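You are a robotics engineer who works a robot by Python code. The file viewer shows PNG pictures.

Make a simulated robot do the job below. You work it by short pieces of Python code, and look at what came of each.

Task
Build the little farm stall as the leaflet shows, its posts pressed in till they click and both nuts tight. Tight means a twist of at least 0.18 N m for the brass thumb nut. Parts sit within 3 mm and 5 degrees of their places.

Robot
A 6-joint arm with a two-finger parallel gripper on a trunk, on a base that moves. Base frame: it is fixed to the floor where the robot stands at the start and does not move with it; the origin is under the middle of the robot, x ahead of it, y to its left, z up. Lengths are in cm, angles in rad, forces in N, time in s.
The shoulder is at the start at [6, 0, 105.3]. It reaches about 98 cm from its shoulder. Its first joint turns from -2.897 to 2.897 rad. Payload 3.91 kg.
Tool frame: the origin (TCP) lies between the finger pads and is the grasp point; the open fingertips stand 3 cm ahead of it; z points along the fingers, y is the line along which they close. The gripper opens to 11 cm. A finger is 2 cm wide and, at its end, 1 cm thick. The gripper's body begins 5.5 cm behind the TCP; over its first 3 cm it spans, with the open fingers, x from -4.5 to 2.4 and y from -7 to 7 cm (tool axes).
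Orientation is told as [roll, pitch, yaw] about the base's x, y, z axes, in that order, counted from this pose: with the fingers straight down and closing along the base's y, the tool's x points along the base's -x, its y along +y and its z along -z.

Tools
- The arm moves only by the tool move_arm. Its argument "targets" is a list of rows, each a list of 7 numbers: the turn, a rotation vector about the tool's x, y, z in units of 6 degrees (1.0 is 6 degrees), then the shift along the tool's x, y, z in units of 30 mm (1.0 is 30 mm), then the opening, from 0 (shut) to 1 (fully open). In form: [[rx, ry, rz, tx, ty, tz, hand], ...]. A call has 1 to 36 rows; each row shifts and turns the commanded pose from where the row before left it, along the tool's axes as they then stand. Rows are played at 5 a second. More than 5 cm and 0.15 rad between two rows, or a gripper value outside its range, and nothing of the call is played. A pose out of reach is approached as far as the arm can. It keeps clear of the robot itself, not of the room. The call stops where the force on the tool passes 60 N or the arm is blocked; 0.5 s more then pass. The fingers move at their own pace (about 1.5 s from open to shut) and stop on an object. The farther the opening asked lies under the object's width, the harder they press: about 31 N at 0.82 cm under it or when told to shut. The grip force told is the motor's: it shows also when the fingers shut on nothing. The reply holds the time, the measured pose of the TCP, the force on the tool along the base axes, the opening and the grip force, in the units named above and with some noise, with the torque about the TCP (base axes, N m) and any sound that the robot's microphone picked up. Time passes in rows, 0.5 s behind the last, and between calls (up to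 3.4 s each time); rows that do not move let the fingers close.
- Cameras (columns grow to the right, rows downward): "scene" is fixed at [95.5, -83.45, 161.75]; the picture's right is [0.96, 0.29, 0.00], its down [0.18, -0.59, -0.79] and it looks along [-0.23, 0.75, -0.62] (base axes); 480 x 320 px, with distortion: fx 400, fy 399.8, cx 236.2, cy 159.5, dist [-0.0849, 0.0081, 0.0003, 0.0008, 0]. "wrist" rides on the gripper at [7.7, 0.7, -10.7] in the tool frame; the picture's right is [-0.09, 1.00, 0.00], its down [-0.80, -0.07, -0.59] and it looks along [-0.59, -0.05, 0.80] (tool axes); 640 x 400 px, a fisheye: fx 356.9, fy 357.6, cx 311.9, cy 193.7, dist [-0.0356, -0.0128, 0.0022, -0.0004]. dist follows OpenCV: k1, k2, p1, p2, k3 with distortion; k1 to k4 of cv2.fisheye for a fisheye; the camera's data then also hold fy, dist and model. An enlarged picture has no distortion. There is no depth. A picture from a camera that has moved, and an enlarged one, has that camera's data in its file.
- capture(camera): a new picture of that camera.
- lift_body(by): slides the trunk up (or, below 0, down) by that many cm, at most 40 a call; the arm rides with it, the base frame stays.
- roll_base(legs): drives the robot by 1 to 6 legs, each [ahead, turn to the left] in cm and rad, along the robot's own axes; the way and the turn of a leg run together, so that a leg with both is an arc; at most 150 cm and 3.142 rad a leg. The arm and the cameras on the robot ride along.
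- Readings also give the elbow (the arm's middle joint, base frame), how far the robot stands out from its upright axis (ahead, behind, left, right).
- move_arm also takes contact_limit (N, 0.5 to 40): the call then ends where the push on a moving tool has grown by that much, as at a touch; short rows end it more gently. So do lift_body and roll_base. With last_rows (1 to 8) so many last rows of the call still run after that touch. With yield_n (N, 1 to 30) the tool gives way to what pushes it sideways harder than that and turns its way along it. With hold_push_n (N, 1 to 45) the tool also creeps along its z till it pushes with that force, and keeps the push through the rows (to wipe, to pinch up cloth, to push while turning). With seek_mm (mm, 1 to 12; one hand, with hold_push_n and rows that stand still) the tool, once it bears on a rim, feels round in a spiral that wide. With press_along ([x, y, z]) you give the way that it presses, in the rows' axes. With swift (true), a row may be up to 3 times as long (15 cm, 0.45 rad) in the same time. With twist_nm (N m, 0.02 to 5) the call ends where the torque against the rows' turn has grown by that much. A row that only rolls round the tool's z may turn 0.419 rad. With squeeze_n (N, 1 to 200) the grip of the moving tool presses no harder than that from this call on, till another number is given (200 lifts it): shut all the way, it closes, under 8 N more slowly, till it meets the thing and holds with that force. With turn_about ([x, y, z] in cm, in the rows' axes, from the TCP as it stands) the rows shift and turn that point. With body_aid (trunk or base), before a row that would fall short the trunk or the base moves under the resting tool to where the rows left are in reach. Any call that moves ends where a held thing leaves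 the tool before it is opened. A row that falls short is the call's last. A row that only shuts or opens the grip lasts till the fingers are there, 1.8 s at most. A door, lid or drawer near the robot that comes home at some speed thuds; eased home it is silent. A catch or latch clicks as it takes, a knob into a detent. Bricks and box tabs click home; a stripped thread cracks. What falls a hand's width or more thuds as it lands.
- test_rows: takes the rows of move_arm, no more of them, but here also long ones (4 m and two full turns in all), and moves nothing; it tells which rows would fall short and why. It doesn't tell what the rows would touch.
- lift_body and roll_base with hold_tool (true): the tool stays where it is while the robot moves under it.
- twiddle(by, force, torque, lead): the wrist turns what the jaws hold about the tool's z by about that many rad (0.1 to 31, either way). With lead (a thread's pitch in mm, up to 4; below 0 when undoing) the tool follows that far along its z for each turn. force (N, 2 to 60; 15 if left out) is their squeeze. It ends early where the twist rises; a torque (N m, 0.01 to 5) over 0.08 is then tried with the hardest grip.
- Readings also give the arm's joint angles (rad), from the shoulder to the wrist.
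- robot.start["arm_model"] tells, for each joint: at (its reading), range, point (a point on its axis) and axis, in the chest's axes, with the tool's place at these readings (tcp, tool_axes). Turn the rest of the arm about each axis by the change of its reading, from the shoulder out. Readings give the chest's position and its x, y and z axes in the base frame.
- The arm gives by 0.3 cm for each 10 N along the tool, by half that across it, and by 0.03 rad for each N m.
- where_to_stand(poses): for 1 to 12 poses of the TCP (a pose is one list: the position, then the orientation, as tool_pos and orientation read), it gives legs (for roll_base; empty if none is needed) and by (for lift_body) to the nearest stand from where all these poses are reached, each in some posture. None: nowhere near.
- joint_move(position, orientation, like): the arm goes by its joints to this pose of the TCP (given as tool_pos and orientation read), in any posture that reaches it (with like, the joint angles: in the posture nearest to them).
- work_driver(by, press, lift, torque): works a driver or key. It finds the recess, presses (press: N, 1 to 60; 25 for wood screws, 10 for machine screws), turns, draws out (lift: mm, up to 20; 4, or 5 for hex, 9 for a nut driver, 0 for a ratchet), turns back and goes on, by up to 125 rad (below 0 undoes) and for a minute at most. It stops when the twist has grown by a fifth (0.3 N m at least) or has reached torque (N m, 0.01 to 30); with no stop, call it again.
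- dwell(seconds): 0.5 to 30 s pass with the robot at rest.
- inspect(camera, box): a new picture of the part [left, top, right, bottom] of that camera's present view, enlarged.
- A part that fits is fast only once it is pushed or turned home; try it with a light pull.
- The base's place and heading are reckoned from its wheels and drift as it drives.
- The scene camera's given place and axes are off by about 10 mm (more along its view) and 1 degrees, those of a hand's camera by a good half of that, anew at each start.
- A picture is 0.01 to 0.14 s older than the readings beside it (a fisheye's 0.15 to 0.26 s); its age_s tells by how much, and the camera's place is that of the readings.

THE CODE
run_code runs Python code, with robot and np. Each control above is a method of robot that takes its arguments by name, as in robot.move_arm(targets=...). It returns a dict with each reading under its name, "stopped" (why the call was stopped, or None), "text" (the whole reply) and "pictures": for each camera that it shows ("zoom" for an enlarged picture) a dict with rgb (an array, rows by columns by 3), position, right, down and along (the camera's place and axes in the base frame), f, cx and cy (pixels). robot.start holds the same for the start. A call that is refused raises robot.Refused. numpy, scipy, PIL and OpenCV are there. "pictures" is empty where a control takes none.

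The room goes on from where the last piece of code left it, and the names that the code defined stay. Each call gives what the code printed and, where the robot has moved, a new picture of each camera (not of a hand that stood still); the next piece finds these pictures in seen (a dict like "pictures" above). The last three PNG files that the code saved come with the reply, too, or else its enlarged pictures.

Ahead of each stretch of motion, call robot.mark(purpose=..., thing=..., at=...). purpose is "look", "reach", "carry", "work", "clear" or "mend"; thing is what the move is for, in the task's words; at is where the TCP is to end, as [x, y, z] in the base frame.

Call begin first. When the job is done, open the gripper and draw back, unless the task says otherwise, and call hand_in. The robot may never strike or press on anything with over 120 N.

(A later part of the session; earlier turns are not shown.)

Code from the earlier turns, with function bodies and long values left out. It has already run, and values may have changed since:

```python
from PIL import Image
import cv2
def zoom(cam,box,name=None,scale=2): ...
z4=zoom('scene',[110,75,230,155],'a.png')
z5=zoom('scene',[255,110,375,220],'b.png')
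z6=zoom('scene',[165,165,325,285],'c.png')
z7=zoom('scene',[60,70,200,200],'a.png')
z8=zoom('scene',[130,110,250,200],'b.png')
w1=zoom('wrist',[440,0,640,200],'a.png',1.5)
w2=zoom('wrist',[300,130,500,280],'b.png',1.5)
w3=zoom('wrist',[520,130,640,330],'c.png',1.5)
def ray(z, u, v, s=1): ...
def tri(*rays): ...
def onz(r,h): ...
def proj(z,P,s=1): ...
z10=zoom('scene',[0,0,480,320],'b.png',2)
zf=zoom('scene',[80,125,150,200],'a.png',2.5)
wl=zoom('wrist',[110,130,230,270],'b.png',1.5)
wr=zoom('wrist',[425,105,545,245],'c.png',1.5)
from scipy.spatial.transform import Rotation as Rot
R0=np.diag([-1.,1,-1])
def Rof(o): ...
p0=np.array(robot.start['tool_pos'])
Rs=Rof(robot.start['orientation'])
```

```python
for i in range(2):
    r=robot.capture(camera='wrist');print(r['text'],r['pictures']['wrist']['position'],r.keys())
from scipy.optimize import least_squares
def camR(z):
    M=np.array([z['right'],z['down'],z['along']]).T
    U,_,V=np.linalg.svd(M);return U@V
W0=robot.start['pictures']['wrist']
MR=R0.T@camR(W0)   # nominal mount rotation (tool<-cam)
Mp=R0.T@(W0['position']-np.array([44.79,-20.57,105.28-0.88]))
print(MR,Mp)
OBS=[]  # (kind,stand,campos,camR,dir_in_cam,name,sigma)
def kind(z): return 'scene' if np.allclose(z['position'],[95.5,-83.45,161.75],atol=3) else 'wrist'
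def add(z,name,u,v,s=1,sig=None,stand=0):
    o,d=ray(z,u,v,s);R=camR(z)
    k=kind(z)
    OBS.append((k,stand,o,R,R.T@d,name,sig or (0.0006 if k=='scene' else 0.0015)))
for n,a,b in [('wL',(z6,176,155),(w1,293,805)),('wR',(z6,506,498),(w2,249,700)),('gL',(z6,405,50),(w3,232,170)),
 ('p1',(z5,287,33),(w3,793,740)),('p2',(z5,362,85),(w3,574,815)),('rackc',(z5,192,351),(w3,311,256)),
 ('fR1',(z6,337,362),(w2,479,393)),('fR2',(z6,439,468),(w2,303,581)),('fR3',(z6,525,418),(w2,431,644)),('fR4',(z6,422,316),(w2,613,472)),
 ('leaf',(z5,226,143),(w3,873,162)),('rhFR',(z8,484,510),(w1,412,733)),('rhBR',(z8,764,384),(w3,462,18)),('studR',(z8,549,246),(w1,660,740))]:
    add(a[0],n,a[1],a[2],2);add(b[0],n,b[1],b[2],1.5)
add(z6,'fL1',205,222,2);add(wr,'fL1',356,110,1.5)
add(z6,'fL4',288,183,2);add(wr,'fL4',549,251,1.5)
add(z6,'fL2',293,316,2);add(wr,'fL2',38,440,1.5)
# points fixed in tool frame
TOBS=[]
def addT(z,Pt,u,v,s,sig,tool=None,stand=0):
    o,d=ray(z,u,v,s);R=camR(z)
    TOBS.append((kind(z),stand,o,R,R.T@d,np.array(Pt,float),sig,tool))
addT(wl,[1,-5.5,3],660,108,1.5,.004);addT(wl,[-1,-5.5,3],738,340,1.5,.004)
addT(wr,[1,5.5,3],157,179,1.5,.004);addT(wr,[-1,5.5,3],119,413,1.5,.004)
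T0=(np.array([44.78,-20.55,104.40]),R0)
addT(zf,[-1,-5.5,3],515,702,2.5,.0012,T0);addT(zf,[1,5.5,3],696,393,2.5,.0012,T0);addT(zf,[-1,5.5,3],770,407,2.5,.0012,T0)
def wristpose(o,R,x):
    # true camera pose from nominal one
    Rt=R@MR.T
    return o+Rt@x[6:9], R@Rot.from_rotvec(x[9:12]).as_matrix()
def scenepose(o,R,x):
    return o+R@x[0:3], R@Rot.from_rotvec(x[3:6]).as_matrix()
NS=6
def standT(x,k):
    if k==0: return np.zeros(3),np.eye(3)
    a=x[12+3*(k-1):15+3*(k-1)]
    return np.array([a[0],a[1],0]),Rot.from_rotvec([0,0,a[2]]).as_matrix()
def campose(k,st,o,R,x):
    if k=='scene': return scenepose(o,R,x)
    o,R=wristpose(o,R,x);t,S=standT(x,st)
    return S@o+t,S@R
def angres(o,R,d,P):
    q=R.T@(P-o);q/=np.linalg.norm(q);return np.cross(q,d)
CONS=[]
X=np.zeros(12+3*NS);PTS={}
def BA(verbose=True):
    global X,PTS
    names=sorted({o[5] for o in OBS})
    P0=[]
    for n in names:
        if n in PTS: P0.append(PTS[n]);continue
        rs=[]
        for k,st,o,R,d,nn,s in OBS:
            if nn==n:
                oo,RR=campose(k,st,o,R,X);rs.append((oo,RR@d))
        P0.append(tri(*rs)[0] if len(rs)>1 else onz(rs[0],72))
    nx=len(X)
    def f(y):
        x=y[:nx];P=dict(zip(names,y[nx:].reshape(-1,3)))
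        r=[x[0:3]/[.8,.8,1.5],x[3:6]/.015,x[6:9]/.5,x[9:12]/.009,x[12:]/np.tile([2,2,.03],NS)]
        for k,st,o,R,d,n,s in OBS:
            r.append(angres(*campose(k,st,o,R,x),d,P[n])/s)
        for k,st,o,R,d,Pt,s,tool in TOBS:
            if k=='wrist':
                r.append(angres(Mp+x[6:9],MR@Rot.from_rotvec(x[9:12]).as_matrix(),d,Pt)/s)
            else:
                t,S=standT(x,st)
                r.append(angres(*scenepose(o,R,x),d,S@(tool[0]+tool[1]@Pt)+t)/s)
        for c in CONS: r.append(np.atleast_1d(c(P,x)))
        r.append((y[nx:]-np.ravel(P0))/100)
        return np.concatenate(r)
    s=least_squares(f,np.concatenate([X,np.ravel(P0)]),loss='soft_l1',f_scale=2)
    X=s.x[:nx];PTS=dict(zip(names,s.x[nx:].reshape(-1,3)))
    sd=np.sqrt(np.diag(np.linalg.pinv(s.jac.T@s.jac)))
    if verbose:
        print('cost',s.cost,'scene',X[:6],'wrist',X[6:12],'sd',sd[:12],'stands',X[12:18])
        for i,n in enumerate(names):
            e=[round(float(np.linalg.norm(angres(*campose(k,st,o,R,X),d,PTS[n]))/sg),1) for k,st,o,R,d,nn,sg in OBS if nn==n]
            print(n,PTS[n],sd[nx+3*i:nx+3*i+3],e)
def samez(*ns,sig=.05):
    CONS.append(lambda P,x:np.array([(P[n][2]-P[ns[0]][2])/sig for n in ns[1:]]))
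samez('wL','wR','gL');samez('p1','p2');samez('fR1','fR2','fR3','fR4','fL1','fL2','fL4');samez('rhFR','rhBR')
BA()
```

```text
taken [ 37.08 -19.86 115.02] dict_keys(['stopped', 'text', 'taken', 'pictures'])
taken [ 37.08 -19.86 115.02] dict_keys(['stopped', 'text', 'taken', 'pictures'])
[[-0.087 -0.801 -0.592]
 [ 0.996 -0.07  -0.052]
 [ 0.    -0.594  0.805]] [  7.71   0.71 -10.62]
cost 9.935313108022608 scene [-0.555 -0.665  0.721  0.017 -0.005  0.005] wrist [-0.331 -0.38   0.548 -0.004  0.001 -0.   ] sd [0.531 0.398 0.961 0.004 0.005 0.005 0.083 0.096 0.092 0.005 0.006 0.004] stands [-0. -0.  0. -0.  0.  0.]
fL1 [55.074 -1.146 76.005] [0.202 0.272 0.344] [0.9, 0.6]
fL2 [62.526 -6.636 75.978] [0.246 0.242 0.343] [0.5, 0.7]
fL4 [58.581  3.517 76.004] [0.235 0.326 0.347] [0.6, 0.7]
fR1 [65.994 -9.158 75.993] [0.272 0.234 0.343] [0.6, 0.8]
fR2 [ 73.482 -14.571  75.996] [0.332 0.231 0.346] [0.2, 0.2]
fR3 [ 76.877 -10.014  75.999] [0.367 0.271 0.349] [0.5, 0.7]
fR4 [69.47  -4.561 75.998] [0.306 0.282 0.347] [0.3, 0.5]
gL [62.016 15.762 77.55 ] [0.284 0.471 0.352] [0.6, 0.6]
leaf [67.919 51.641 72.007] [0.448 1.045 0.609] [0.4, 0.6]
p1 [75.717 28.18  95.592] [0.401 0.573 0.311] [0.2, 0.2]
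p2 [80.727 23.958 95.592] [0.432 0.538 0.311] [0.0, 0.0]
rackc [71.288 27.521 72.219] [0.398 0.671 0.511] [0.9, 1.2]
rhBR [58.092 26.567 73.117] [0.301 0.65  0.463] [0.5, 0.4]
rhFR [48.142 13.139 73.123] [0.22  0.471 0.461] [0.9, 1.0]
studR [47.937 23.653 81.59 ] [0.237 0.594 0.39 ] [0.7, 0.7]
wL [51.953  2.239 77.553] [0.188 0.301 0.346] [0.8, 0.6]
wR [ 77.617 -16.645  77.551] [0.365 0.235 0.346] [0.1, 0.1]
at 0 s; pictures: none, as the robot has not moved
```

```python
STAND=0
def fix(z,stand=None):
    st=z.get('stand',0) if stand is None else stand
    o,R=campose(kind(z),st,np.array(z['position'],float),camR(z),X)
    q=dict(z);q.update(position=o,right=R[:,0],down=R[:,1],along=R[:,2]);return q
def at(z,u,v,s,h): return onz(ray(fix(z),u,v,s),h)
eu=PTS['wR']-PTS['wL'];eu[2]=0;print(np.linalg.norm(eu));eu/=np.linalg.norm(eu);ev=np.array([-eu[1],eu[0],0]);print(eu,np.degrees(np.arctan2(eu[1],eu[0])))
def uv(P): return np.array([P@eu,P@ev,P[2]])
H=71.7
L={'tFR':at(z10,484,617,2,H),'tBR':at(z10,809,424,2,H),'tFedge':at(z7,497,447,2,H),'tLedge':at(z7,443,108,2,H),'tLedge2':at(z7,730,32,2,H),
'gR':at(z6,755,347,2,77.55),'p3':at(z5,443,140,2,95.6),'p4':at(z5,530,200,2,95.6),
'nut1':at(z4,163,348,2,H),'nut2':at(z4,277,466,2,H),'shL':at(z4,310,113,2,H+2.5),'shR':at(z4,542,337,2,H+2.5),
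'shc1':at(z4,505,377,2,H+2.5),'shc2':at(z4,610,341,2,H+2.5),
'lem1':at(z4,551,181,2,H),'lem2':at(z4,488,163,2,H),
'red1':at(z5,584,532,2,H),'red2':at(z5,722,592,2,H),'red3':at(z5,758,543,2,H),
'signL':at(z5,252,107,2,H+.4),'signR':at(z5,459,240,2,H+.4),'studL':at(z8,358,89,2,81.6),
'leafFR':at(z8,794,280,2,H),'leafFL':at(z4,570,255,2,H),
'legFL':at(z10,260,420,2,0),'bFR':at(z6,497,632,2,H),'bBR':at(z6,822,423,2,H),'bFL':at(z6,117,215,2,H)}
for k,v in {**PTS,**L}.items(): print(k,v,uv(v))
```

```text
31.862725230172536
[ 0.805 -0.593  0.   ] -36.345393331983075
fL1 [55.074 -1.146 76.005] [45.039 31.716 76.005]
fL2 [62.526 -6.636 75.978] [54.296 31.711 75.978]
fL4 [58.581  3.517 76.004] [45.1   37.551 76.004]
fR1 [65.994 -9.158 75.993] [58.583 31.735 75.993]
fR2 [ 73.482 -14.571  75.996] [67.822 31.813 75.996]
fR3 [ 76.877 -10.014  75.999] [67.856 37.496 75.999]
fR4 [69.47  -4.561 75.998] [58.658 37.498 75.998]
gL [62.016 15.762 77.55 ] [40.61 49.45 77.55]
leaf [67.919 51.641 72.007] [24.101 81.847 72.007]
p1 [75.717 28.18  95.592] [44.286 67.571 95.592]
p2 [80.727 23.958 95.592] [50.823 67.14  95.592]
rackc [71.288 27.521 72.219] [41.109 64.416 72.219]
rhBR [58.092 26.567 73.117] [31.046 55.827 73.117]
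rhFR [48.142 13.139 73.123] [30.99  39.114 73.123]
studR [47.937 23.653 81.59 ] [24.593 47.462 81.59 ]
wL [51.953  2.239 77.553] [40.52  32.593 77.553]
wR [ 77.617 -16.645  77.551] [72.382 32.593 77.551]
tFR [ 79.126 -29.22   71.7  ] [81.05  23.358 71.7  ]
tBR [120.734  19.875  71.7  ] [85.468 87.562 71.7  ]
tFedge [21.626 19.705 71.7  ] [ 5.741 28.689 71.7  ]
tLedge [-11.75   69.121  71.7  ] [-50.429  48.71   71.7  ]
tLedge2 [ 9.08  93.736 71.7  ] [-48.239  80.881  71.7  ]
gR [87.732 -3.035 77.55 ] [72.463 49.55  77.55 ]
p3 [85.756 19.788 95.6  ] [57.345 66.762 95.6  ]
p4 [90.785 15.554 95.6  ] [63.906 66.332 95.6  ]
nut1 [ 5.361 47.01  71.7  ] [-23.543  41.042  71.7  ]
nut2 [17.03  38.056 71.7  ] [-8.837 40.746 71.7  ]
shL [ 2.696 70.567 74.2  ] [-39.65   58.437  74.2  ]
shR [26.958 50.231 74.2  ] [-8.056 56.436 74.2  ]
shc1 [26.744 45.892 74.2  ] [-5.656 52.814 74.2  ]
shc2 [30.647 50.881 74.2  ] [-5.47  59.146 74.2  ]
lem1 [18.152 70.945 71.7  ] [-27.425  67.901  71.7  ]
lem2 [13.545 71.986 71.7  ] [-31.753  66.01   71.7  ]
red1 [96.447 18.559 71.7  ] [66.685 72.108 71.7  ]
red2 [104.252  15.848  71.7  ] [74.578 74.55  71.7  ]
red3 [105.959  20.453  71.7  ] [73.224 79.27  71.7  ]
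signL [68.701 56.568 72.1  ] [21.811 86.279 72.1  ]
signR [85.463 44.382 72.1  ] [42.534 86.398 72.1  ]
studL [32.606 34.684 81.6  ] [ 5.707 47.26  81.6  ]
leafFR [56.265 37.63  71.7  ] [23.017 63.655 71.7  ]
leafFL [22.844 62.96  71.7  ] [-18.914  64.25   71.7  ]
legFL [-16.096  56.103   0.   ] [-46.214  35.65    0.   ]
bFR [ 78.246 -20.282  71.7  ] [75.044 30.036 71.7  ]
bBR [91.79  -2.041 71.7  ] [75.143 52.756 71.7  ]
bFL [47.61   2.054 71.7  ] [37.131 29.871 71.7  ]
at 0 s; pictures: none, as the robot has not moved
```

```python
AM=robot.start['arm_model']
def FK(q,all=False):
    T=np.eye(4);pts=[]
    for i in range(7):
        a=np.array(AM['axis'][i]);p=np.array(AM['point'][i])
        pts.append((T@np.r_[p,1])[:3])
        if np.linalg.norm(a)<.5: continue
        R=Rot.from_rotvec(a/np.linalg.norm(a)*(q[i]-AM['at'][i])).as_matrix()
        M=np.eye(4);M[:3,:3]=R;M[:3,3]=p-R@p;T=T@M
    P=(T@np.r_[AM['tcp'],1])[:3];R=T[:3,:3]@np.array(AM['tool_axes']).T
    return (P,R,pts) if all else (P,R)
for e in (0.035,.2,.5,2.4,2.565):
    q=list(AM['at']);q[3]=e;_,_,pts=FK(q,True);print(e,np.linalg.norm(pts[5]-pts[1]))
zc=zoom('scene',[0,100,170,320],None)
im=cv2.resize(zc['rgb'],None,fx=3,fy=3,interpolation=cv2.INTER_CUBIC)
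def box(im,z,lo,hi,s,col=(255,0,0)):
    import itertools
    C=[np.array(c) for c in itertools.product(*zip(lo,hi))]
    for a in C:
        for b in C:
            if (a!=b).sum()==1: cv2.line(im,tuple(proj(fix(z),a,s).astype(int)),tuple(proj(fix(z),b,s).astype(int)),col,1)
box(im,zc,[-12,-13,77],[18,13,89.3],3)
box(im,zc,[-26,-27,0],[26,27,25],3,(255,255,0))
Image.fromarray(im).save('a.png')
poses=[[52,2.2,95,0,0,0],[90.8,15.6,100,0,0,0],[87.7,-3,103,0,0,0],[14.8,60.4,76,0,0,2.5],[16.7,75.5,76,0,0,1.35],[40.3,29.2,82,0,0,-.63],[77,50.5,77,0,0,-.63],[17,38,75,0,0,1]]
print(robot.where_to_stand(poses=poses)['text'])
print(robot.where_to_stand(poses=poses+[[101.2,19.5,76,0,0,-.33]])['text'])
```

```text
0.035 77.12474284095406
0.2 77.37469754304719
0.5 76.48391064768828
2.4 35.05897990207407
2.565 29.281237602721138
legs: [[0.0, 0.464], [16.77, 0.0], [0.0, -0.464]]
by: 10.0
legs: [[0.0, 0.166], [45.62, 0.0], [0.0, 0.881]]
by: -30.0
at 0 s; pictures: scene, wrist, a.png
```

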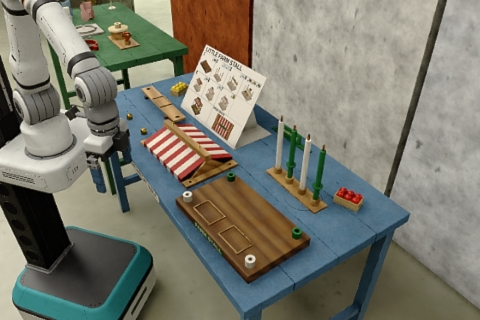

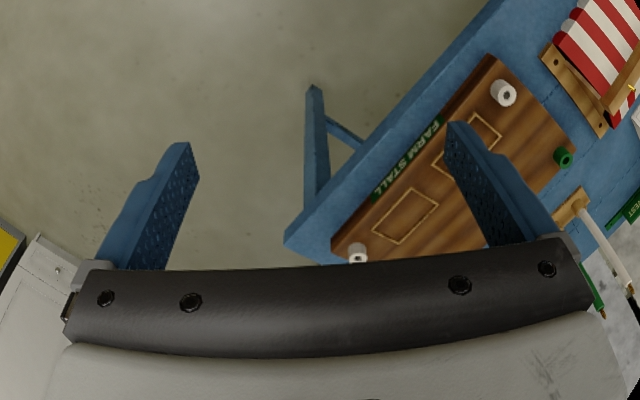

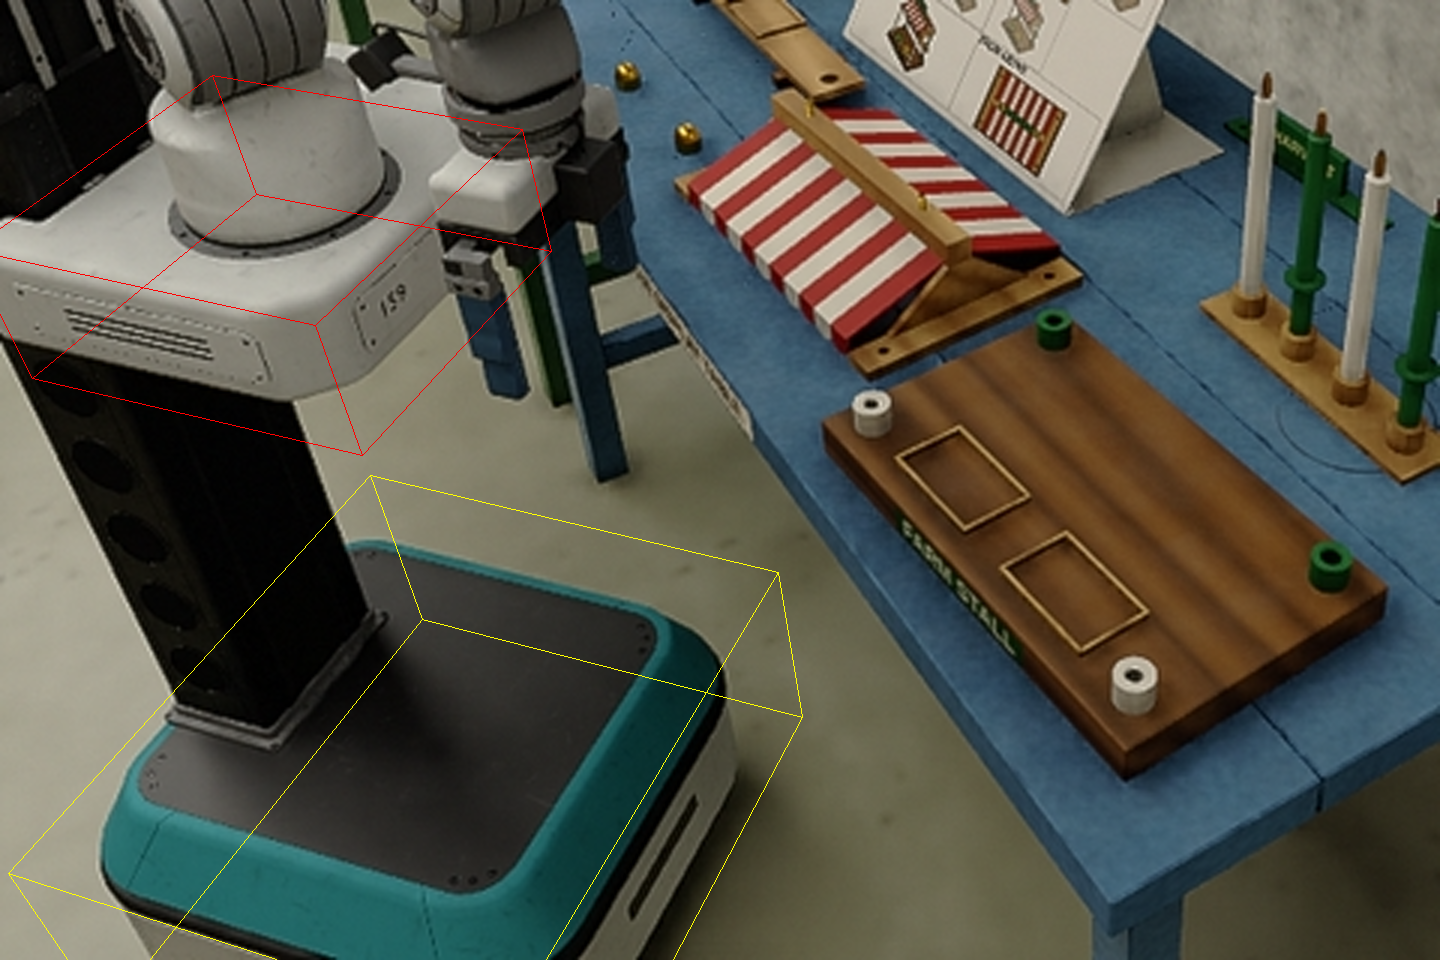

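```python
robot.mark(purpose='reach',thing='white post',at=[75.7,28.2,91.5])
r=robot.roll_base(legs=[[16.8,0.2]])
print(r['text']);print(r.keys(),r['pictures'].keys())
```

```text
t: 2.2
tool_pos: [65.3, -9.96, 104.29]
orientation: [0.0, 0.001, 0.209]
contact_force: [-0.6, -0.9, -0.4]
ft_torque: [-0.01, -0.05, -0.01]
grip_width: 11.0
finger_force: 0.1
joint angles: [0.487, 0.204, 0.0, 1.998, 0.0, 0.939, -0.487]
elbow: [34.24, -1.0, 143.63]
trunk travel left (down, up): [-47.8, 13.2]
robot x, y, heading: [17.26, 0.9, 0.218]
stands out: [50.5, 26.0, 27.2, 27.5]
chest position: [17.26, 0.98, 105.32]
chest axes: [[0.9787, 0.2055, 0.0002], [-0.2055, 0.9787, 0.0], [-0.0002, -0.0001, 1.0]]
dict_keys(['stopped', 'text', 't', 'tool_pos', 'orientation', 'contact_force', 'ft_torque', 'grip_width', 'finger_force', 'joint angles', 'elbow', 'trunk travel left (down, up)', 'robot x, y, heading', 'stands out', 'chest position', 'chest axes', 'pictures']) dict_keys([])
at 2 s; pictures: scene, wrist
```

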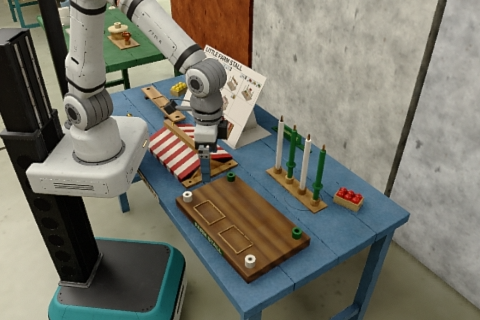

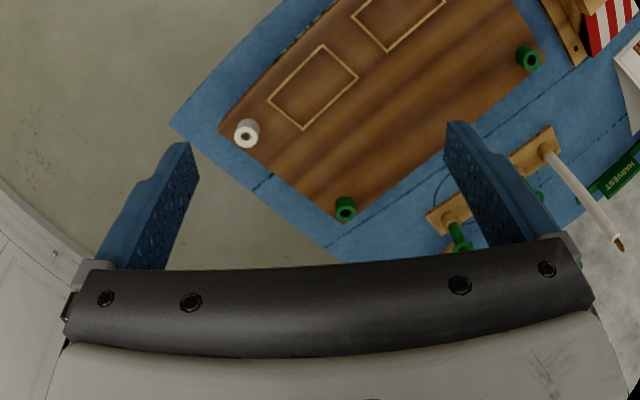

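```python
STAND=1
def cap(cam):
    z=robot.capture(camera=cam)['pictures'][cam];z['stand']=STAND;return z
def tile(cam,P,span,N=400,full=None,gain=1.0):
    full=full or cap(cam);F=fix(full);P=np.array(P,float)
    a=P-F['position'];D=np.linalg.norm(a);a/=D
    rt=F['right']-a*(F['right']@a);rt/=np.linalg.norm(rt);dn=np.cross(a,rt)
    cs=np.array([proj(F,P+span/2*(i*rt+j*dn)) for i in(-1,1) for j in(-1,1)])
    Hh,Ww=full['rgb'].shape[:2]
    lo=np.floor(cs.min(0));hi=np.ceil(cs.max(0));c=(lo+hi)/2;h=np.maximum((hi-lo)/2,8)
    b=[int(np.clip(c[0]-h[0],0,Ww-16)),int(np.clip(c[1]-h[1],0,Hh-16)),int(np.clip(c[0]+h[0],16,Ww)),int(np.clip(c[1]+h[1],16,Hh))]
    z=zoom(cam,b);z['stand']=STAND;Z=fix(z)
    f=N*D/span;Kt=np.array([[f,0,N/2],[0,f,N/2],[0,0,1]]);Kz=np.array([[z['f'],0,z['cx']],[0,z['f'],z['cy']],[0,0,1]])
    Hm=Kz@camR(Z).T@np.array([rt,dn,a]).T@np.linalg.inv(Kt)
    im=cv2.warpPerspective(z['rgb'],Hm,(N,N),flags=cv2.INTER_CUBIC|cv2.WARP_INVERSE_MAP)
    im=(255*(im/255.)**(0.7/gain)).astype(np.uint8)
    return dict(z=z,H=Hm,im=im,raw=im.copy(),N=N)
def t2z(t,u,v):
    q=t['H']@[u,v,1];return q[:2]/q[2]
def tproj(t,P):
    q=np.linalg.solve(t['H'],np.r_[proj(fix(t['z']),P),1]);return q[:2]/q[2]
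def tray(t,u,v): return ray(fix(t['z']),*t2z(t,u,v))
def cross(t,P,col=(255,0,255),k=5):
    u,v=np.round(tproj(t,P)).astype(int);cv2.line(t['im'],(u-k,v),(u+k,v),col,1);cv2.line(t['im'],(u,v-k),(u,v+k),col,1)
def poly(t,Ps,col=(255,0,255),closed=True):
    pts=np.array([tproj(t,P) for P in Ps]);cv2.polylines(t['im'],[np.round(pts*16).astype(np.int32)],closed,col,1,cv2.LINE_AA,4)
def circ(t,C,r,col=(255,0,255)):
    poly(t,[np.array(C)+r*np.array([np.cos(a),np.sin(a),0]) for a in np.linspace(0,2*np.pi,48,endpoint=False)],col)
MON={}
def mont(ts,name='a.png',nc=3):
    N=ts[0]['N'];nc=min(nc,len(ts));nr=-(-len(ts)//nc);im=np.zeros((nr*N,nc*N,3),np.uint8)
    for i,t in enumerate(ts): im[i//nc*N:(i//nc+1)*N,i%nc*N:(i%nc+1)*N]=t['im']
    Image.fromarray(im).save(name);MON[name[0]]=(ts,nc,N)
def mt(m,u,v):
    ts,nc,N=MON[m];return ts[int(v//N)*nc+int(u//N)],u%N,v%N
def mray(m,u,v): return tray(*mt(m,u,v))
def madd(m,name,u,v,sig=None):
    t,a,b=mt(m,u,v);add(t['z'],name,*t2z(t,a,b),1,sig,t['z']['stand'])
fw=cap('wrist');fs=cap('scene')
PP={**L,**PTS}
ts=[]
for n in ['wR','gR','gL','p1','rhBR','fR2','fR3','fR4','rackc']:
    t=tile('wrist',PP[n],5,full=fw);cross(t,PP[n]);ts.append(t)
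mont(ts,'a.png')
ts=[]
for n in ['wR','gR','gL','wL','p1','p2','p3','p4','rhFR']:
    t=tile('scene',PP[n],5,full=fs);cross(t,PP[n]);ts.append(t)
mont(ts,'b.png')
def toolpose(z=None):
    z=z or cap('wrist');R=camR(z)@MR.T;return z['position']-R@Mp,R
T1=toolpose(fw);print(T1)
ts=[]
for sy in (-1,1):
    t=tile('scene',T1[0]+T1[1]@[0,sy*5.5,2],7,N=600,full=fs)
    for sx in(-1,1): cross(t,T1[0]+T1[1]@[sx,sy*5.5,3])
    ts.append(t)
mont(ts,'c.png')
```

```text
(array([ 65.245,  -9.72 , 104.404]), array([[-0.979, -0.203, -0.001],
       [-0.203,  0.979,  0.   ],
       [ 0.001,  0.   , -1.   ]]))
at 2 s; pictures: a.png, b.png, c.png
```

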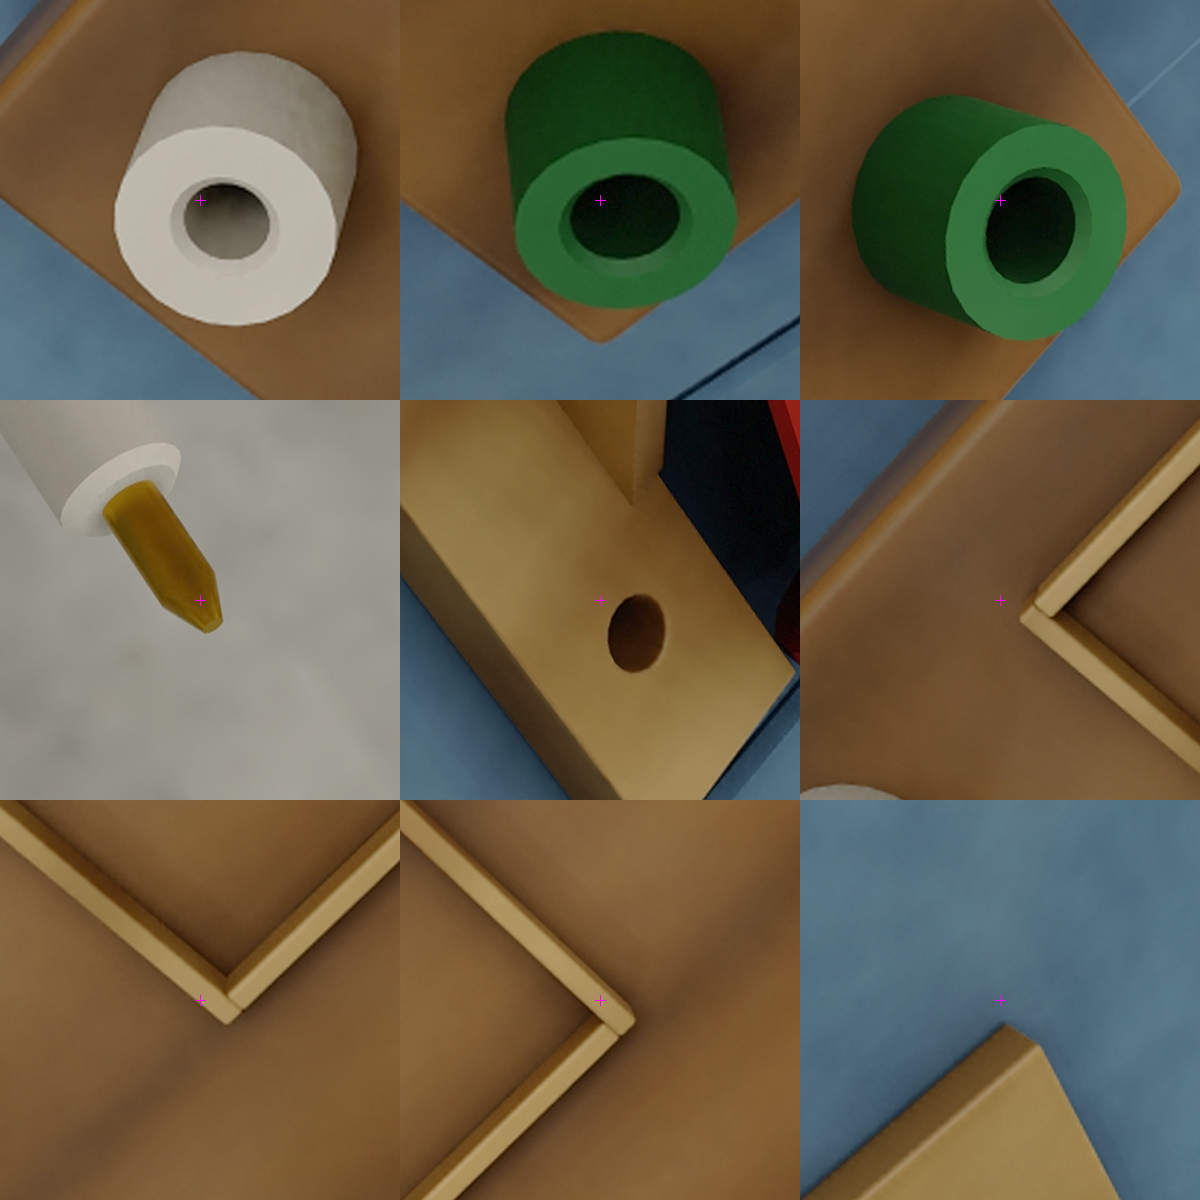

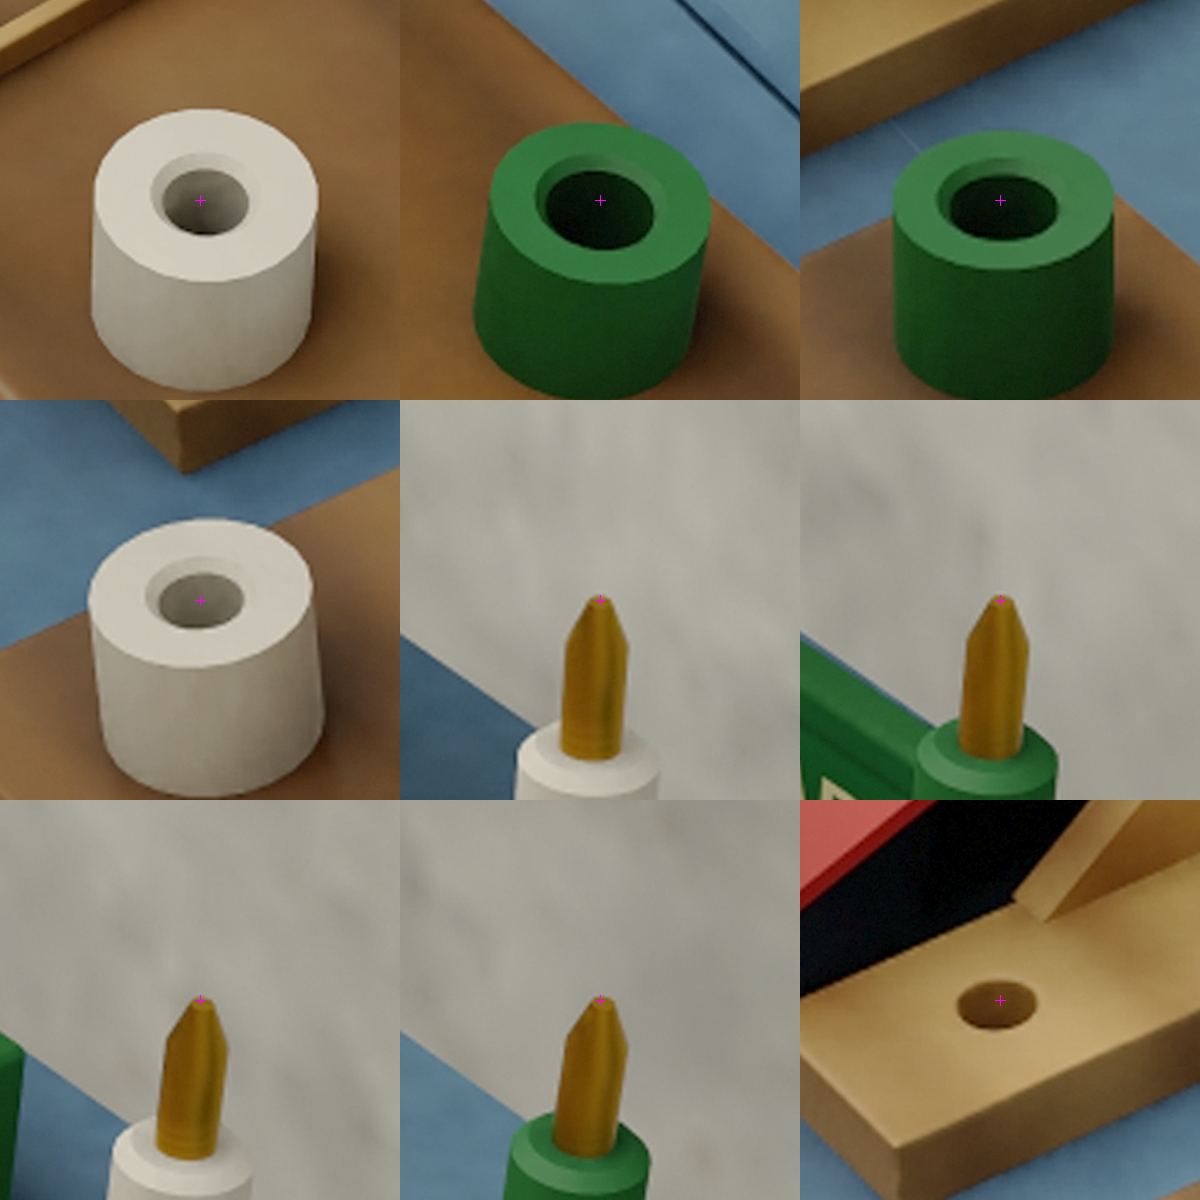

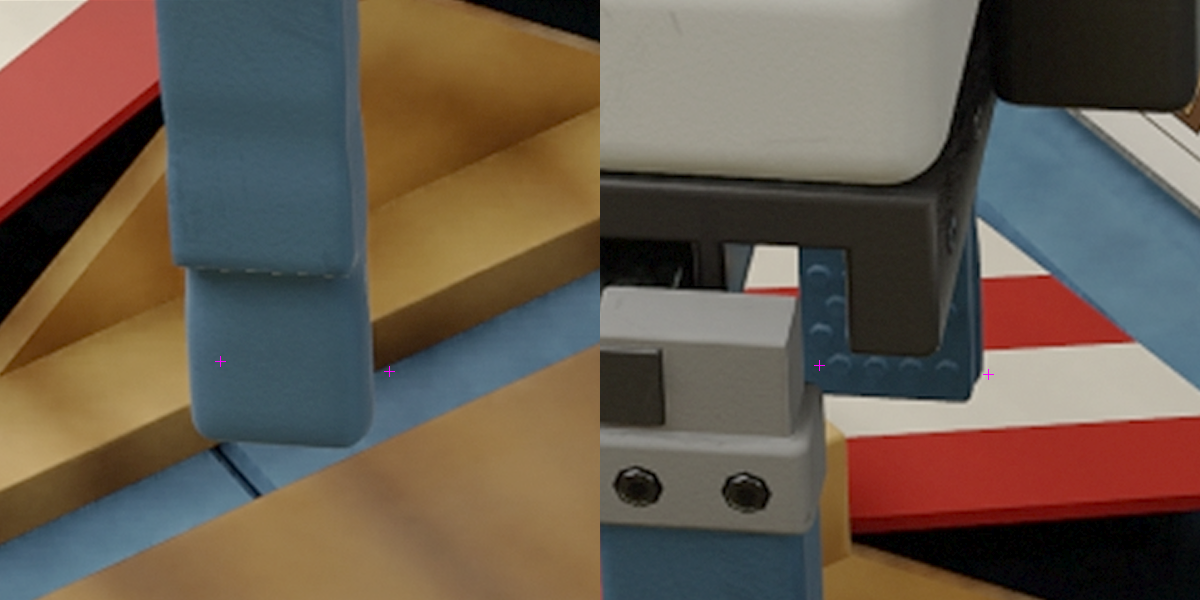

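```python
REF=1
def standT(x,k):
    if k==REF: return np.zeros(3),np.eye(3)
    a=x[12+3*k:15+3*k]
    return np.array([a[0],a[1],0]),Rot.from_rotvec([0,0,a[2]]).as_matrix()
OBS[:]=[o for o in OBS if not(o[0]=='scene' and o[5] in('wR','gL','wL','p1','p2','rhFR'))]
OBS[:]=[o for o in OBS if o[5]!='rackc']
for n,u,v in [('wR',206.5,195),('gR',601,203),('gL',1003.5,200),('wL',200.5,593),('p1',600,601),('p2',1001,601),('p3',202,1002),('p4',603,1002),('rhFR',997,1005)]: madd('b',n,u,v,.0002)
for n,u,v in [('wR',225.5,226),('gR',626,223),('gL',1036,232),('p1',211,625),('rhBR',637,633),('fR2',1019,619),('fR3',229,1025),('fR4',637,1021)]: madd('a',n,u,v,.0008)
def maddT(m,Pt,u,v,sig,tool=None):
    t,a,b=mt(m,u,v);addT(t['z'],Pt,*t2z(t,a,b),1,sig,tool,t['z']['stand'])
maddT('c',[-1,5.5,3],972,402,.0005,T1)
samez('wL','gR');samez('p1','p3','p4')
def dist(a,b,d,sig): CONS.append(lambda P,x:(np.linalg.norm(P[a]-P[b])-d)/sig)
CONS.append(lambda P,x:(P['wL']+P['gR']-P['wR']-P['gL'])/.02)
CONS.append(lambda P,x:(np.linalg.norm(P['wL']-P['gR'])-np.linalg.norm(P['wR']-P['gL']))/.02)
BA()
print(np.linalg.norm(PTS['wL']-PTS['wR']),np.linalg.norm(PTS['wL']-PTS['gL']))
```

```text
cost 15.802920613959913 scene [-1.13  -0.233  0.853  0.025  0.003 -0.002] wrist [-0.291 -0.537  0.58  -0.007  0.011  0.001] sd [0.427 0.233 0.763 0.002 0.004 0.003 0.059 0.068 0.078 0.002 0.004 0.004] stands [ 0.202  0.444 -0.002 -0.    -0.    -0.   ]
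fL1 [55.327 -0.507 76.152] [0.115 0.135 0.268] [1.0, 0.8]
fL2 [62.782 -6.003 76.128] [0.089 0.101 0.267] [0.6, 0.8]
fL4 [58.836  4.205 76.159] [0.112 0.162 0.269] [0.5, 0.6]
fR1 [66.248 -8.526 76.146] [0.091 0.092 0.266] [0.7, 0.9]
fR2 [ 73.718 -14.014  76.161] [0.111 0.08  0.268] [0.7, 1.0, 0.7]
fR3 [77.162 -9.343 76.159] [0.126 0.094 0.269] [1.1, 0.8, 0.3]
fR4 [69.703 -3.84  76.146] [0.082 0.099 0.268] [0.6, 1.0, 0.4]
gL [62.282 16.62  77.743] [0.129 0.247 0.267] [0.3, 0.2, 0.3]
gR [87.994 -2.343 77.746] [0.195 0.163 0.263] [0.3, 0.4]
leaf [68.211 52.892 72.395] [0.293 0.72  0.435] [0.3, 0.3]
p1 [75.867 28.816 96.046] [0.178 0.344 0.139] [0.1, 0.0, 0.1]
p2 [80.893 24.569 96.044] [0.182 0.334 0.143] [0.1, 0.0]
p3 [85.94  20.356 96.046] [0.197 0.325 0.148] [0.0]
p4 [90.984 16.096 96.046] [0.222 0.311 0.148] [0.0]
rhBR [58.328 27.643 73.246] [0.192 0.385 0.338] [0.4, 0.5, 0.4]
rhFR [48.392 13.884 73.243] [0.191 0.265 0.335] [0.9, 0.3]
studR [48.117 24.486 81.761] [0.228 0.382 0.297] [0.8, 0.8]
wL [52.2    2.951 77.749] [0.134 0.154 0.261] [2.2, 0.5]
wR [ 77.912 -16.009  77.752] [0.134 0.089 0.259] [0.9, 0.5, 0.1]
31.94654206473682 16.984670526989525
at 2 s; pictures: none, as the robot has not moved
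```

```python
from scipy.spatial.transform import Slerp
def RY(yaw,tilt=0):
    # tilt>0: hand leans back toward the camera side
    return Rot.from_rotvec([0,0,yaw]).as_matrix()@Rot.from_rotvec([0,-tilt,0]).as_matrix()@R0
HAND=1.0
LOG=[]
def mkrows(poses,start):
    p,R=start;rows=[]
    for q,Q,h in poses:
        rows.append([*(Rot.from_matrix(R.T@Q).as_rotvec()/np.radians(6)),*(R.T@(q-p)/3),float(np.clip(h,0,1))]);p,R=q,Q
    return [[float(a) for a in r] for r in rows]
def plan(wps,R=None,hand=None,v=4.2,w=0.13,blend=3,start=None,rspan=(0,1),hspan=(0,.7),acc=1.3,Rfun=None):
    start=start or toolpose();p,Ra=start
    Rb=Ra if R is None else R
    pts=[p]+[np.array(a,float) for a in wps]
    dense=[pts[0]]
    for i in range(1,len(pts)-1):
        a,b,c=pts[i-1:i+2];bl=blend[i-1] if np.ndim(blend) else blend
        la=np.linalg.norm(a-b);lc=np.linalg.norm(c-b)
        A=b+(a-b)/la*min(bl,la*(.9 if i==1 else .5));C=b+(c-b)/lc*min(bl,lc*(.9 if i==len(pts)-2 else .5))
        dense+=[(1-t)**2*A+2*t*(1-t)*b+t*t*C for t in np.linspace(0,1,12)]
    dense=np.array(dense+[pts[-1]]);s=np.r_[0,np.cumsum(np.linalg.norm(np.diff(dense,axis=0),axis=1))];Ln=s[-1]
    if Rfun is None:
        rv=Rot.from_matrix(Ra.T@Rb).as_rotvec();Rfun=lambda a:Ra@Rot.from_rotvec(rv*a).as_matrix()
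    ang=sum(Rot.from_matrix(Rfun(a).T@Rfun(a+.1)).magnitude() for a in np.arange(10)/10)
    E=max(Ln,ang/(rspan[1]-rspan[0])/w*v,1e-6)
    n=1
    while True:
        k=np.arange(n);st=np.minimum(np.minimum((k+.7)*acc,(n-k-.3)*acc),v)
        if st.sum()>=E:break
        n+=1
    fr=np.cumsum(st)/st.sum()
    hb=HAND if hand is None else hand
    sp=lambda f,a:np.clip((f-a[0])/(a[1]-a[0]),0,1)
    poses=[(np.array([np.interp(f*Ln,s,dense[:,j]) for j in range(3)]),Rfun(sp(f,rspan)),HAND+(hb-HAND)*sp(f,hspan)) for f in fr]
    return poses,start
def show(r):
    p,R=toolpose()
    print('t',r['t'],'stop',r['stopped'],'| tcp',p,'rpy',Rot.from_matrix(R@R0.T).as_euler('xyz'),'| read',r['tool_pos'],'F',r['contact_force'],'M',r['ft_torque'],'w',r['grip_width'],'ff',r['finger_force'],'q',r['joint angles'])
    std=('t:','tool_pos','orientation','contact_force:','ft_torque','grip_width','finger_force','joint angles','elbow','trunk travel','robot x','stands out','chest ')
    for l in r['text'].splitlines():
        if not l.startswith(std): print('   >>',l)
    LOG.append((r['tool_pos'],r['orientation'],p,R,r['joint angles'],r['chest position']))
def play(rows,**kw):
    global HAND
    for i in range(0,len(rows),36):
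        r=robot.move_arm(targets=rows[i:i+36],**kw)
        HAND=rows[i:i+36][-1][6]
        if r['stopped']:break
    show(r);return r
def go(wps,R=None,hand=None,kw={},test=True,tail=[],**k):
    poses,start=plan(wps,R,hand,**k);rows=mkrows(poses,start)+tail
    if test=='only':
        print(len(rows),robot.test_rows(targets=rows if len(rows)<=36 else mkrows(poses[::-2][::-1],start))['text']);return
    return play(rows,**kw)
YW=0.2044
tgt=np.r_[PTS['p1'][:2],100.8]
go([[74,22,104],tgt],RY(YW),0.4,test='only',blend=6)
robot.mark(purpose='reach',thing='white post',at=[*PTS['p1'][:2],92])
r=go([[74,22,104],tgt],RY(YW),0.4,blend=6);print(tgt)
```

```text
13 every row is in reach
t 5.2 stop None | tcp [ 75.767  28.709 100.772] rpy [-0.005 -0.001  0.203] | read [75.84, 28.67, 100.58] F [-0.8, -0.4, 0.6] M [-0.03, 0.0, 0.03] w 4.37 ff 0.0 q [-0.258, 0.583, 0.0, 1.517, -0.005, 1.044, 0.265]
   >> joints allow a turn about the tool's z of: [2.618, -3.142]
[ 75.867  28.816 100.8  ]
at 5 s; pictures: scene, wrist
```

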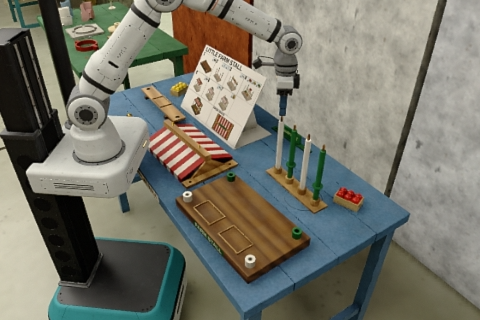

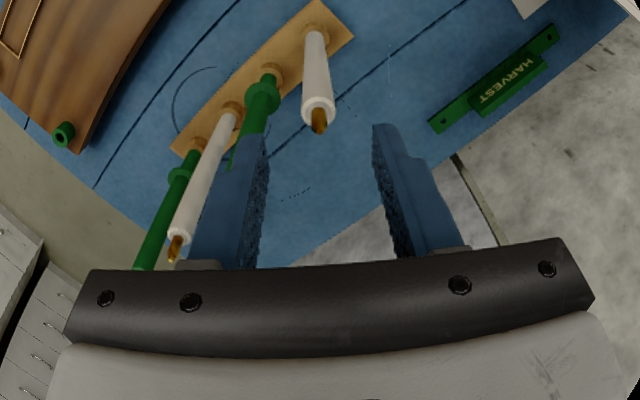

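```python
fw=cap('wrist');fs=cap('scene');T2=toolpose(fw)
PP={**L,**PTS}
PP['sgL']=at(fw,550,38,1,72.4);PP['sgR']=at(fw,442,121,1,72.4);print(PP['sgL'],PP['sgR'])
PP['c1']=np.r_[PTS['p1'][:2],74.5]
ts=[]
for n in ['p1','p3','gR','sgL','sgR','c1','fR3']:
    t=tile('wrist',PP[n],5,full=fw);cross(t,PP[n]);ts.append(t)
for sy in (-1,1):
    t=tile('wrist',T2[0]+T2[1]@[0,sy*2.2,3],3,full=fw)
    for sx in(-1,1): cross(t,T2[0]+T2[1]@[sx,sy*2.2,3])
    ts.append(t)
mont(ts,'a.png')
ts=[]
for n in ['sgL','c1']:
    t=tile('scene',PP[n],5,full=fs);cross(t,PP[n]);ts.append(t)
t=tile('scene',T2[0]+T2[1]@[0,0,3],7,full=fs)
for sy in (-1,1):
    for sx in(-1,1): cross(t,T2[0]+T2[1]@[sx,sy*2.2,3])
ts.append(t)
mont(ts,'b.png')
zz=zoom('wrist',[520,0,640,60],'c.png',1.5)
```

```text
[69.185 57.989 72.4  ] [84.004 45.757 72.4  ]
at 5 s; pictures: a.png, b.png, c.png
```

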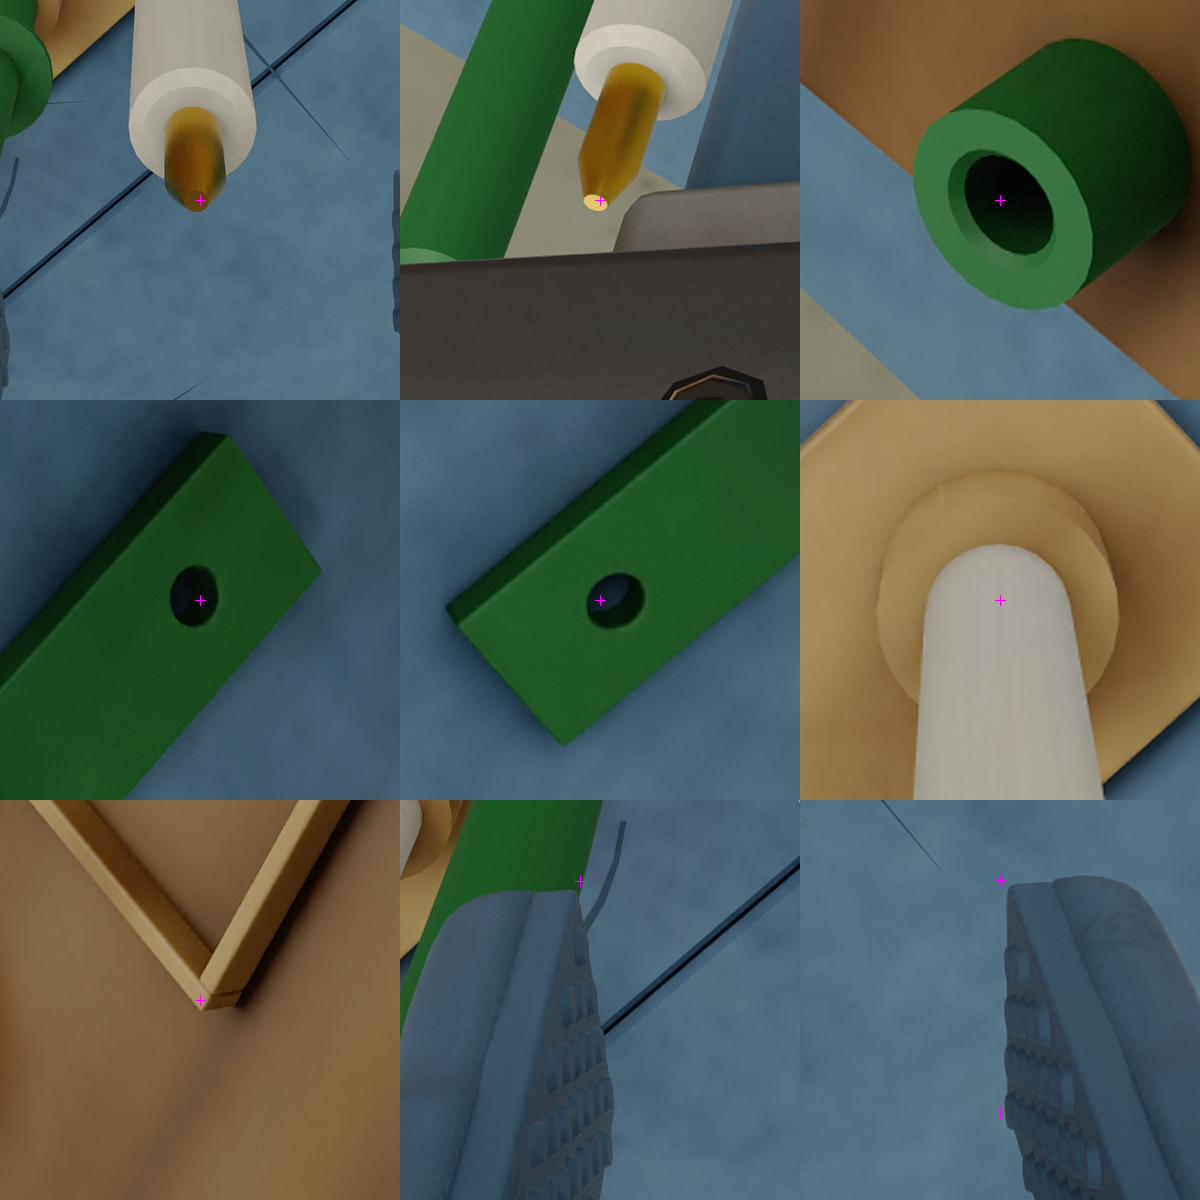

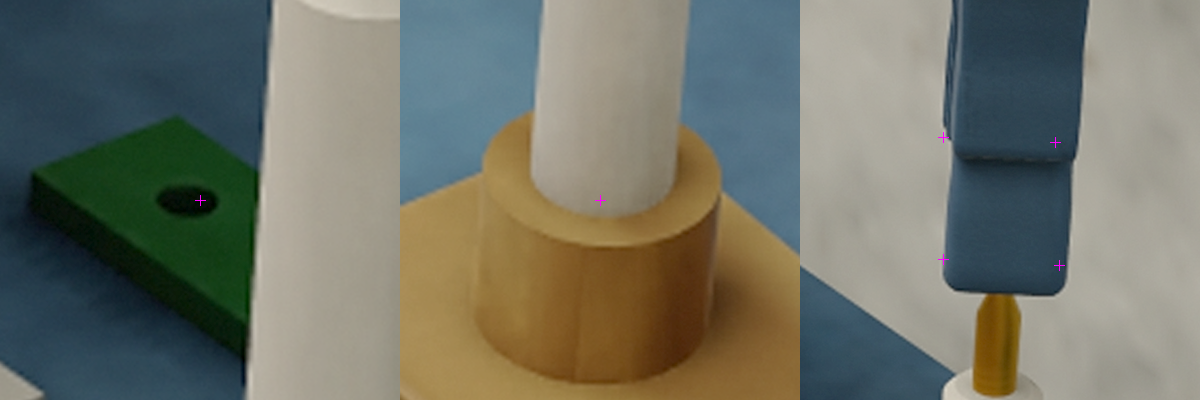

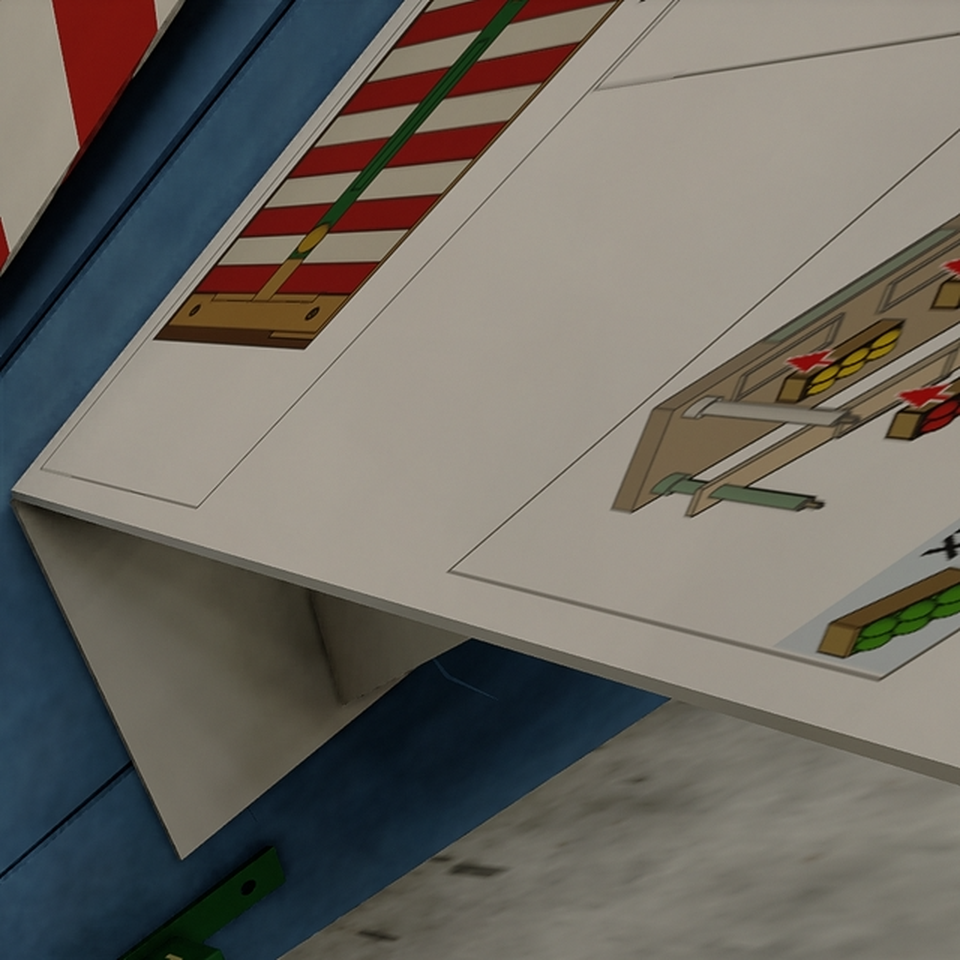

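```python
for n,u,v in [('p1',196,201),('p3',595.5,202),('gR',1003.5,209),('sgL',194,596),('sgR',616,600),('c1',997.5,613),('fR3',203,1012)]: madd('a',n,u,v,.0008)
madd('b','sgL',187,200,.0002);madd('b','c1',602,173,.0002)
maddT('a',[1,-2.2,3],577,888,.003);maddT('a',[1,2.2,3],1008,885,.003)
dist('wL','wR',32,.05);dist('wL','gL',17,.05)
BA()
```

```text
cost 20.250119879500577 scene [-1.282 -0.183  0.852  0.025  0.004  0.   ] wrist [-0.304 -0.516  0.563 -0.005  0.009  0.003] sd [0.136 0.194 0.112 0.002 0.001 0.002 0.044 0.033 0.055 0.002 0.001 0.001] stands [ 0.172  0.423 -0.001  0.     0.    -0.   ]
c1 [75.894 28.777 74.867] [0.054 0.045 0.103] [0.1, 0.1]
fL1 [55.29  -0.486 76.087] [0.077 0.093 0.082] [1.0, 0.8]
fL2 [62.735 -6.004 76.063] [0.081 0.082 0.081] [0.6, 0.8]
fL4 [58.808  4.221 76.093] [0.078 0.096 0.082] [0.5, 0.6]
fR1 [66.195 -8.536 76.08 ] [0.083 0.077 0.07 ] [0.7, 0.9]
fR2 [ 73.654 -14.052  76.095] [0.064 0.051 0.079] [0.8, 1.1, 0.7]
fR3 [77.133 -9.385 76.088] [0.064 0.054 0.071] [1.3, 0.7, 0.2, 0.9]
fR4 [69.66  -3.856 76.078] [0.059 0.053 0.08 ] [0.6, 0.9, 0.4]
gL [62.282 16.647 77.672] [0.051 0.06  0.074] [0.3, 0.4, 0.6]
gR [87.974 -2.406 77.679] [0.051 0.059 0.069] [0.4, 0.2, 0.8]
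leaf [68.278 52.959 72.281] [0.109 0.34  0.244] [0.3, 0.4]
p1 [75.902 28.77  95.99 ] [0.042 0.028 0.076] [0.2, 0.6, 0.9, 0.6]
p2 [80.934 24.526 95.983] [0.05  0.089 0.086] [0.2, 0.1]
p3 [85.974 20.25  96.006] [0.048 0.042 0.068] [0.3, 0.2]
p4 [91.01  16.013 95.99 ] [0.048 0.11  0.091] [0.0]
rhBR [58.342 27.706 73.167] [0.069 0.148 0.136] [0.6, 0.6, 0.5]
rhFR [48.369 13.947 73.166] [0.076 0.126 0.132] [0.9, 0.3]
sgL [69.132 57.915 72.35 ] [0.063 0.179 0.233] [0.4, 0.4]
sgR [84.111 46.126 71.971] [34.145 40.718 84.713] [0.0]
studR [48.13  24.544 81.707] [0.087 0.213 0.178] [0.7, 0.7]
wL [52.158  2.997 77.68 ] [0.055 0.064 0.068] [2.3, 0.4]
wR [ 77.851 -16.053  77.689] [0.058 0.049 0.068] [1.2, 0.7, 0.3]
at 5 s; pictures: none, as the robot has not moved
```

```python
Z6=[0]*6
tgt=np.r_[PTS['p1'][:2],92]
r=go([tgt],RY(YW),0.33,v=2.5,acc=.9,tail=[Z6+[0.33],Z6+[0]]);print(tgt)
```

```text
t 7.9 stop None | tcp [75.924 28.739 92.171] rpy [0.003 0.003 0.211] | read [75.87, 28.76, 92.0] F [-0.5, 0.8, 1.0] M [0.0, 0.01, 0.0] w 1.7 ff 31.0 q [-0.255, 0.695, 0.0, 1.581, 0.007, 0.867, 0.246]
   >> mean force: [-0.03, -0.2, 0.12]
   >> joints allow a turn about the tool's z of: [2.618, -3.142]
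[75.902 28.77  92.   ]
at 8 s; pictures: scene, wrist
```

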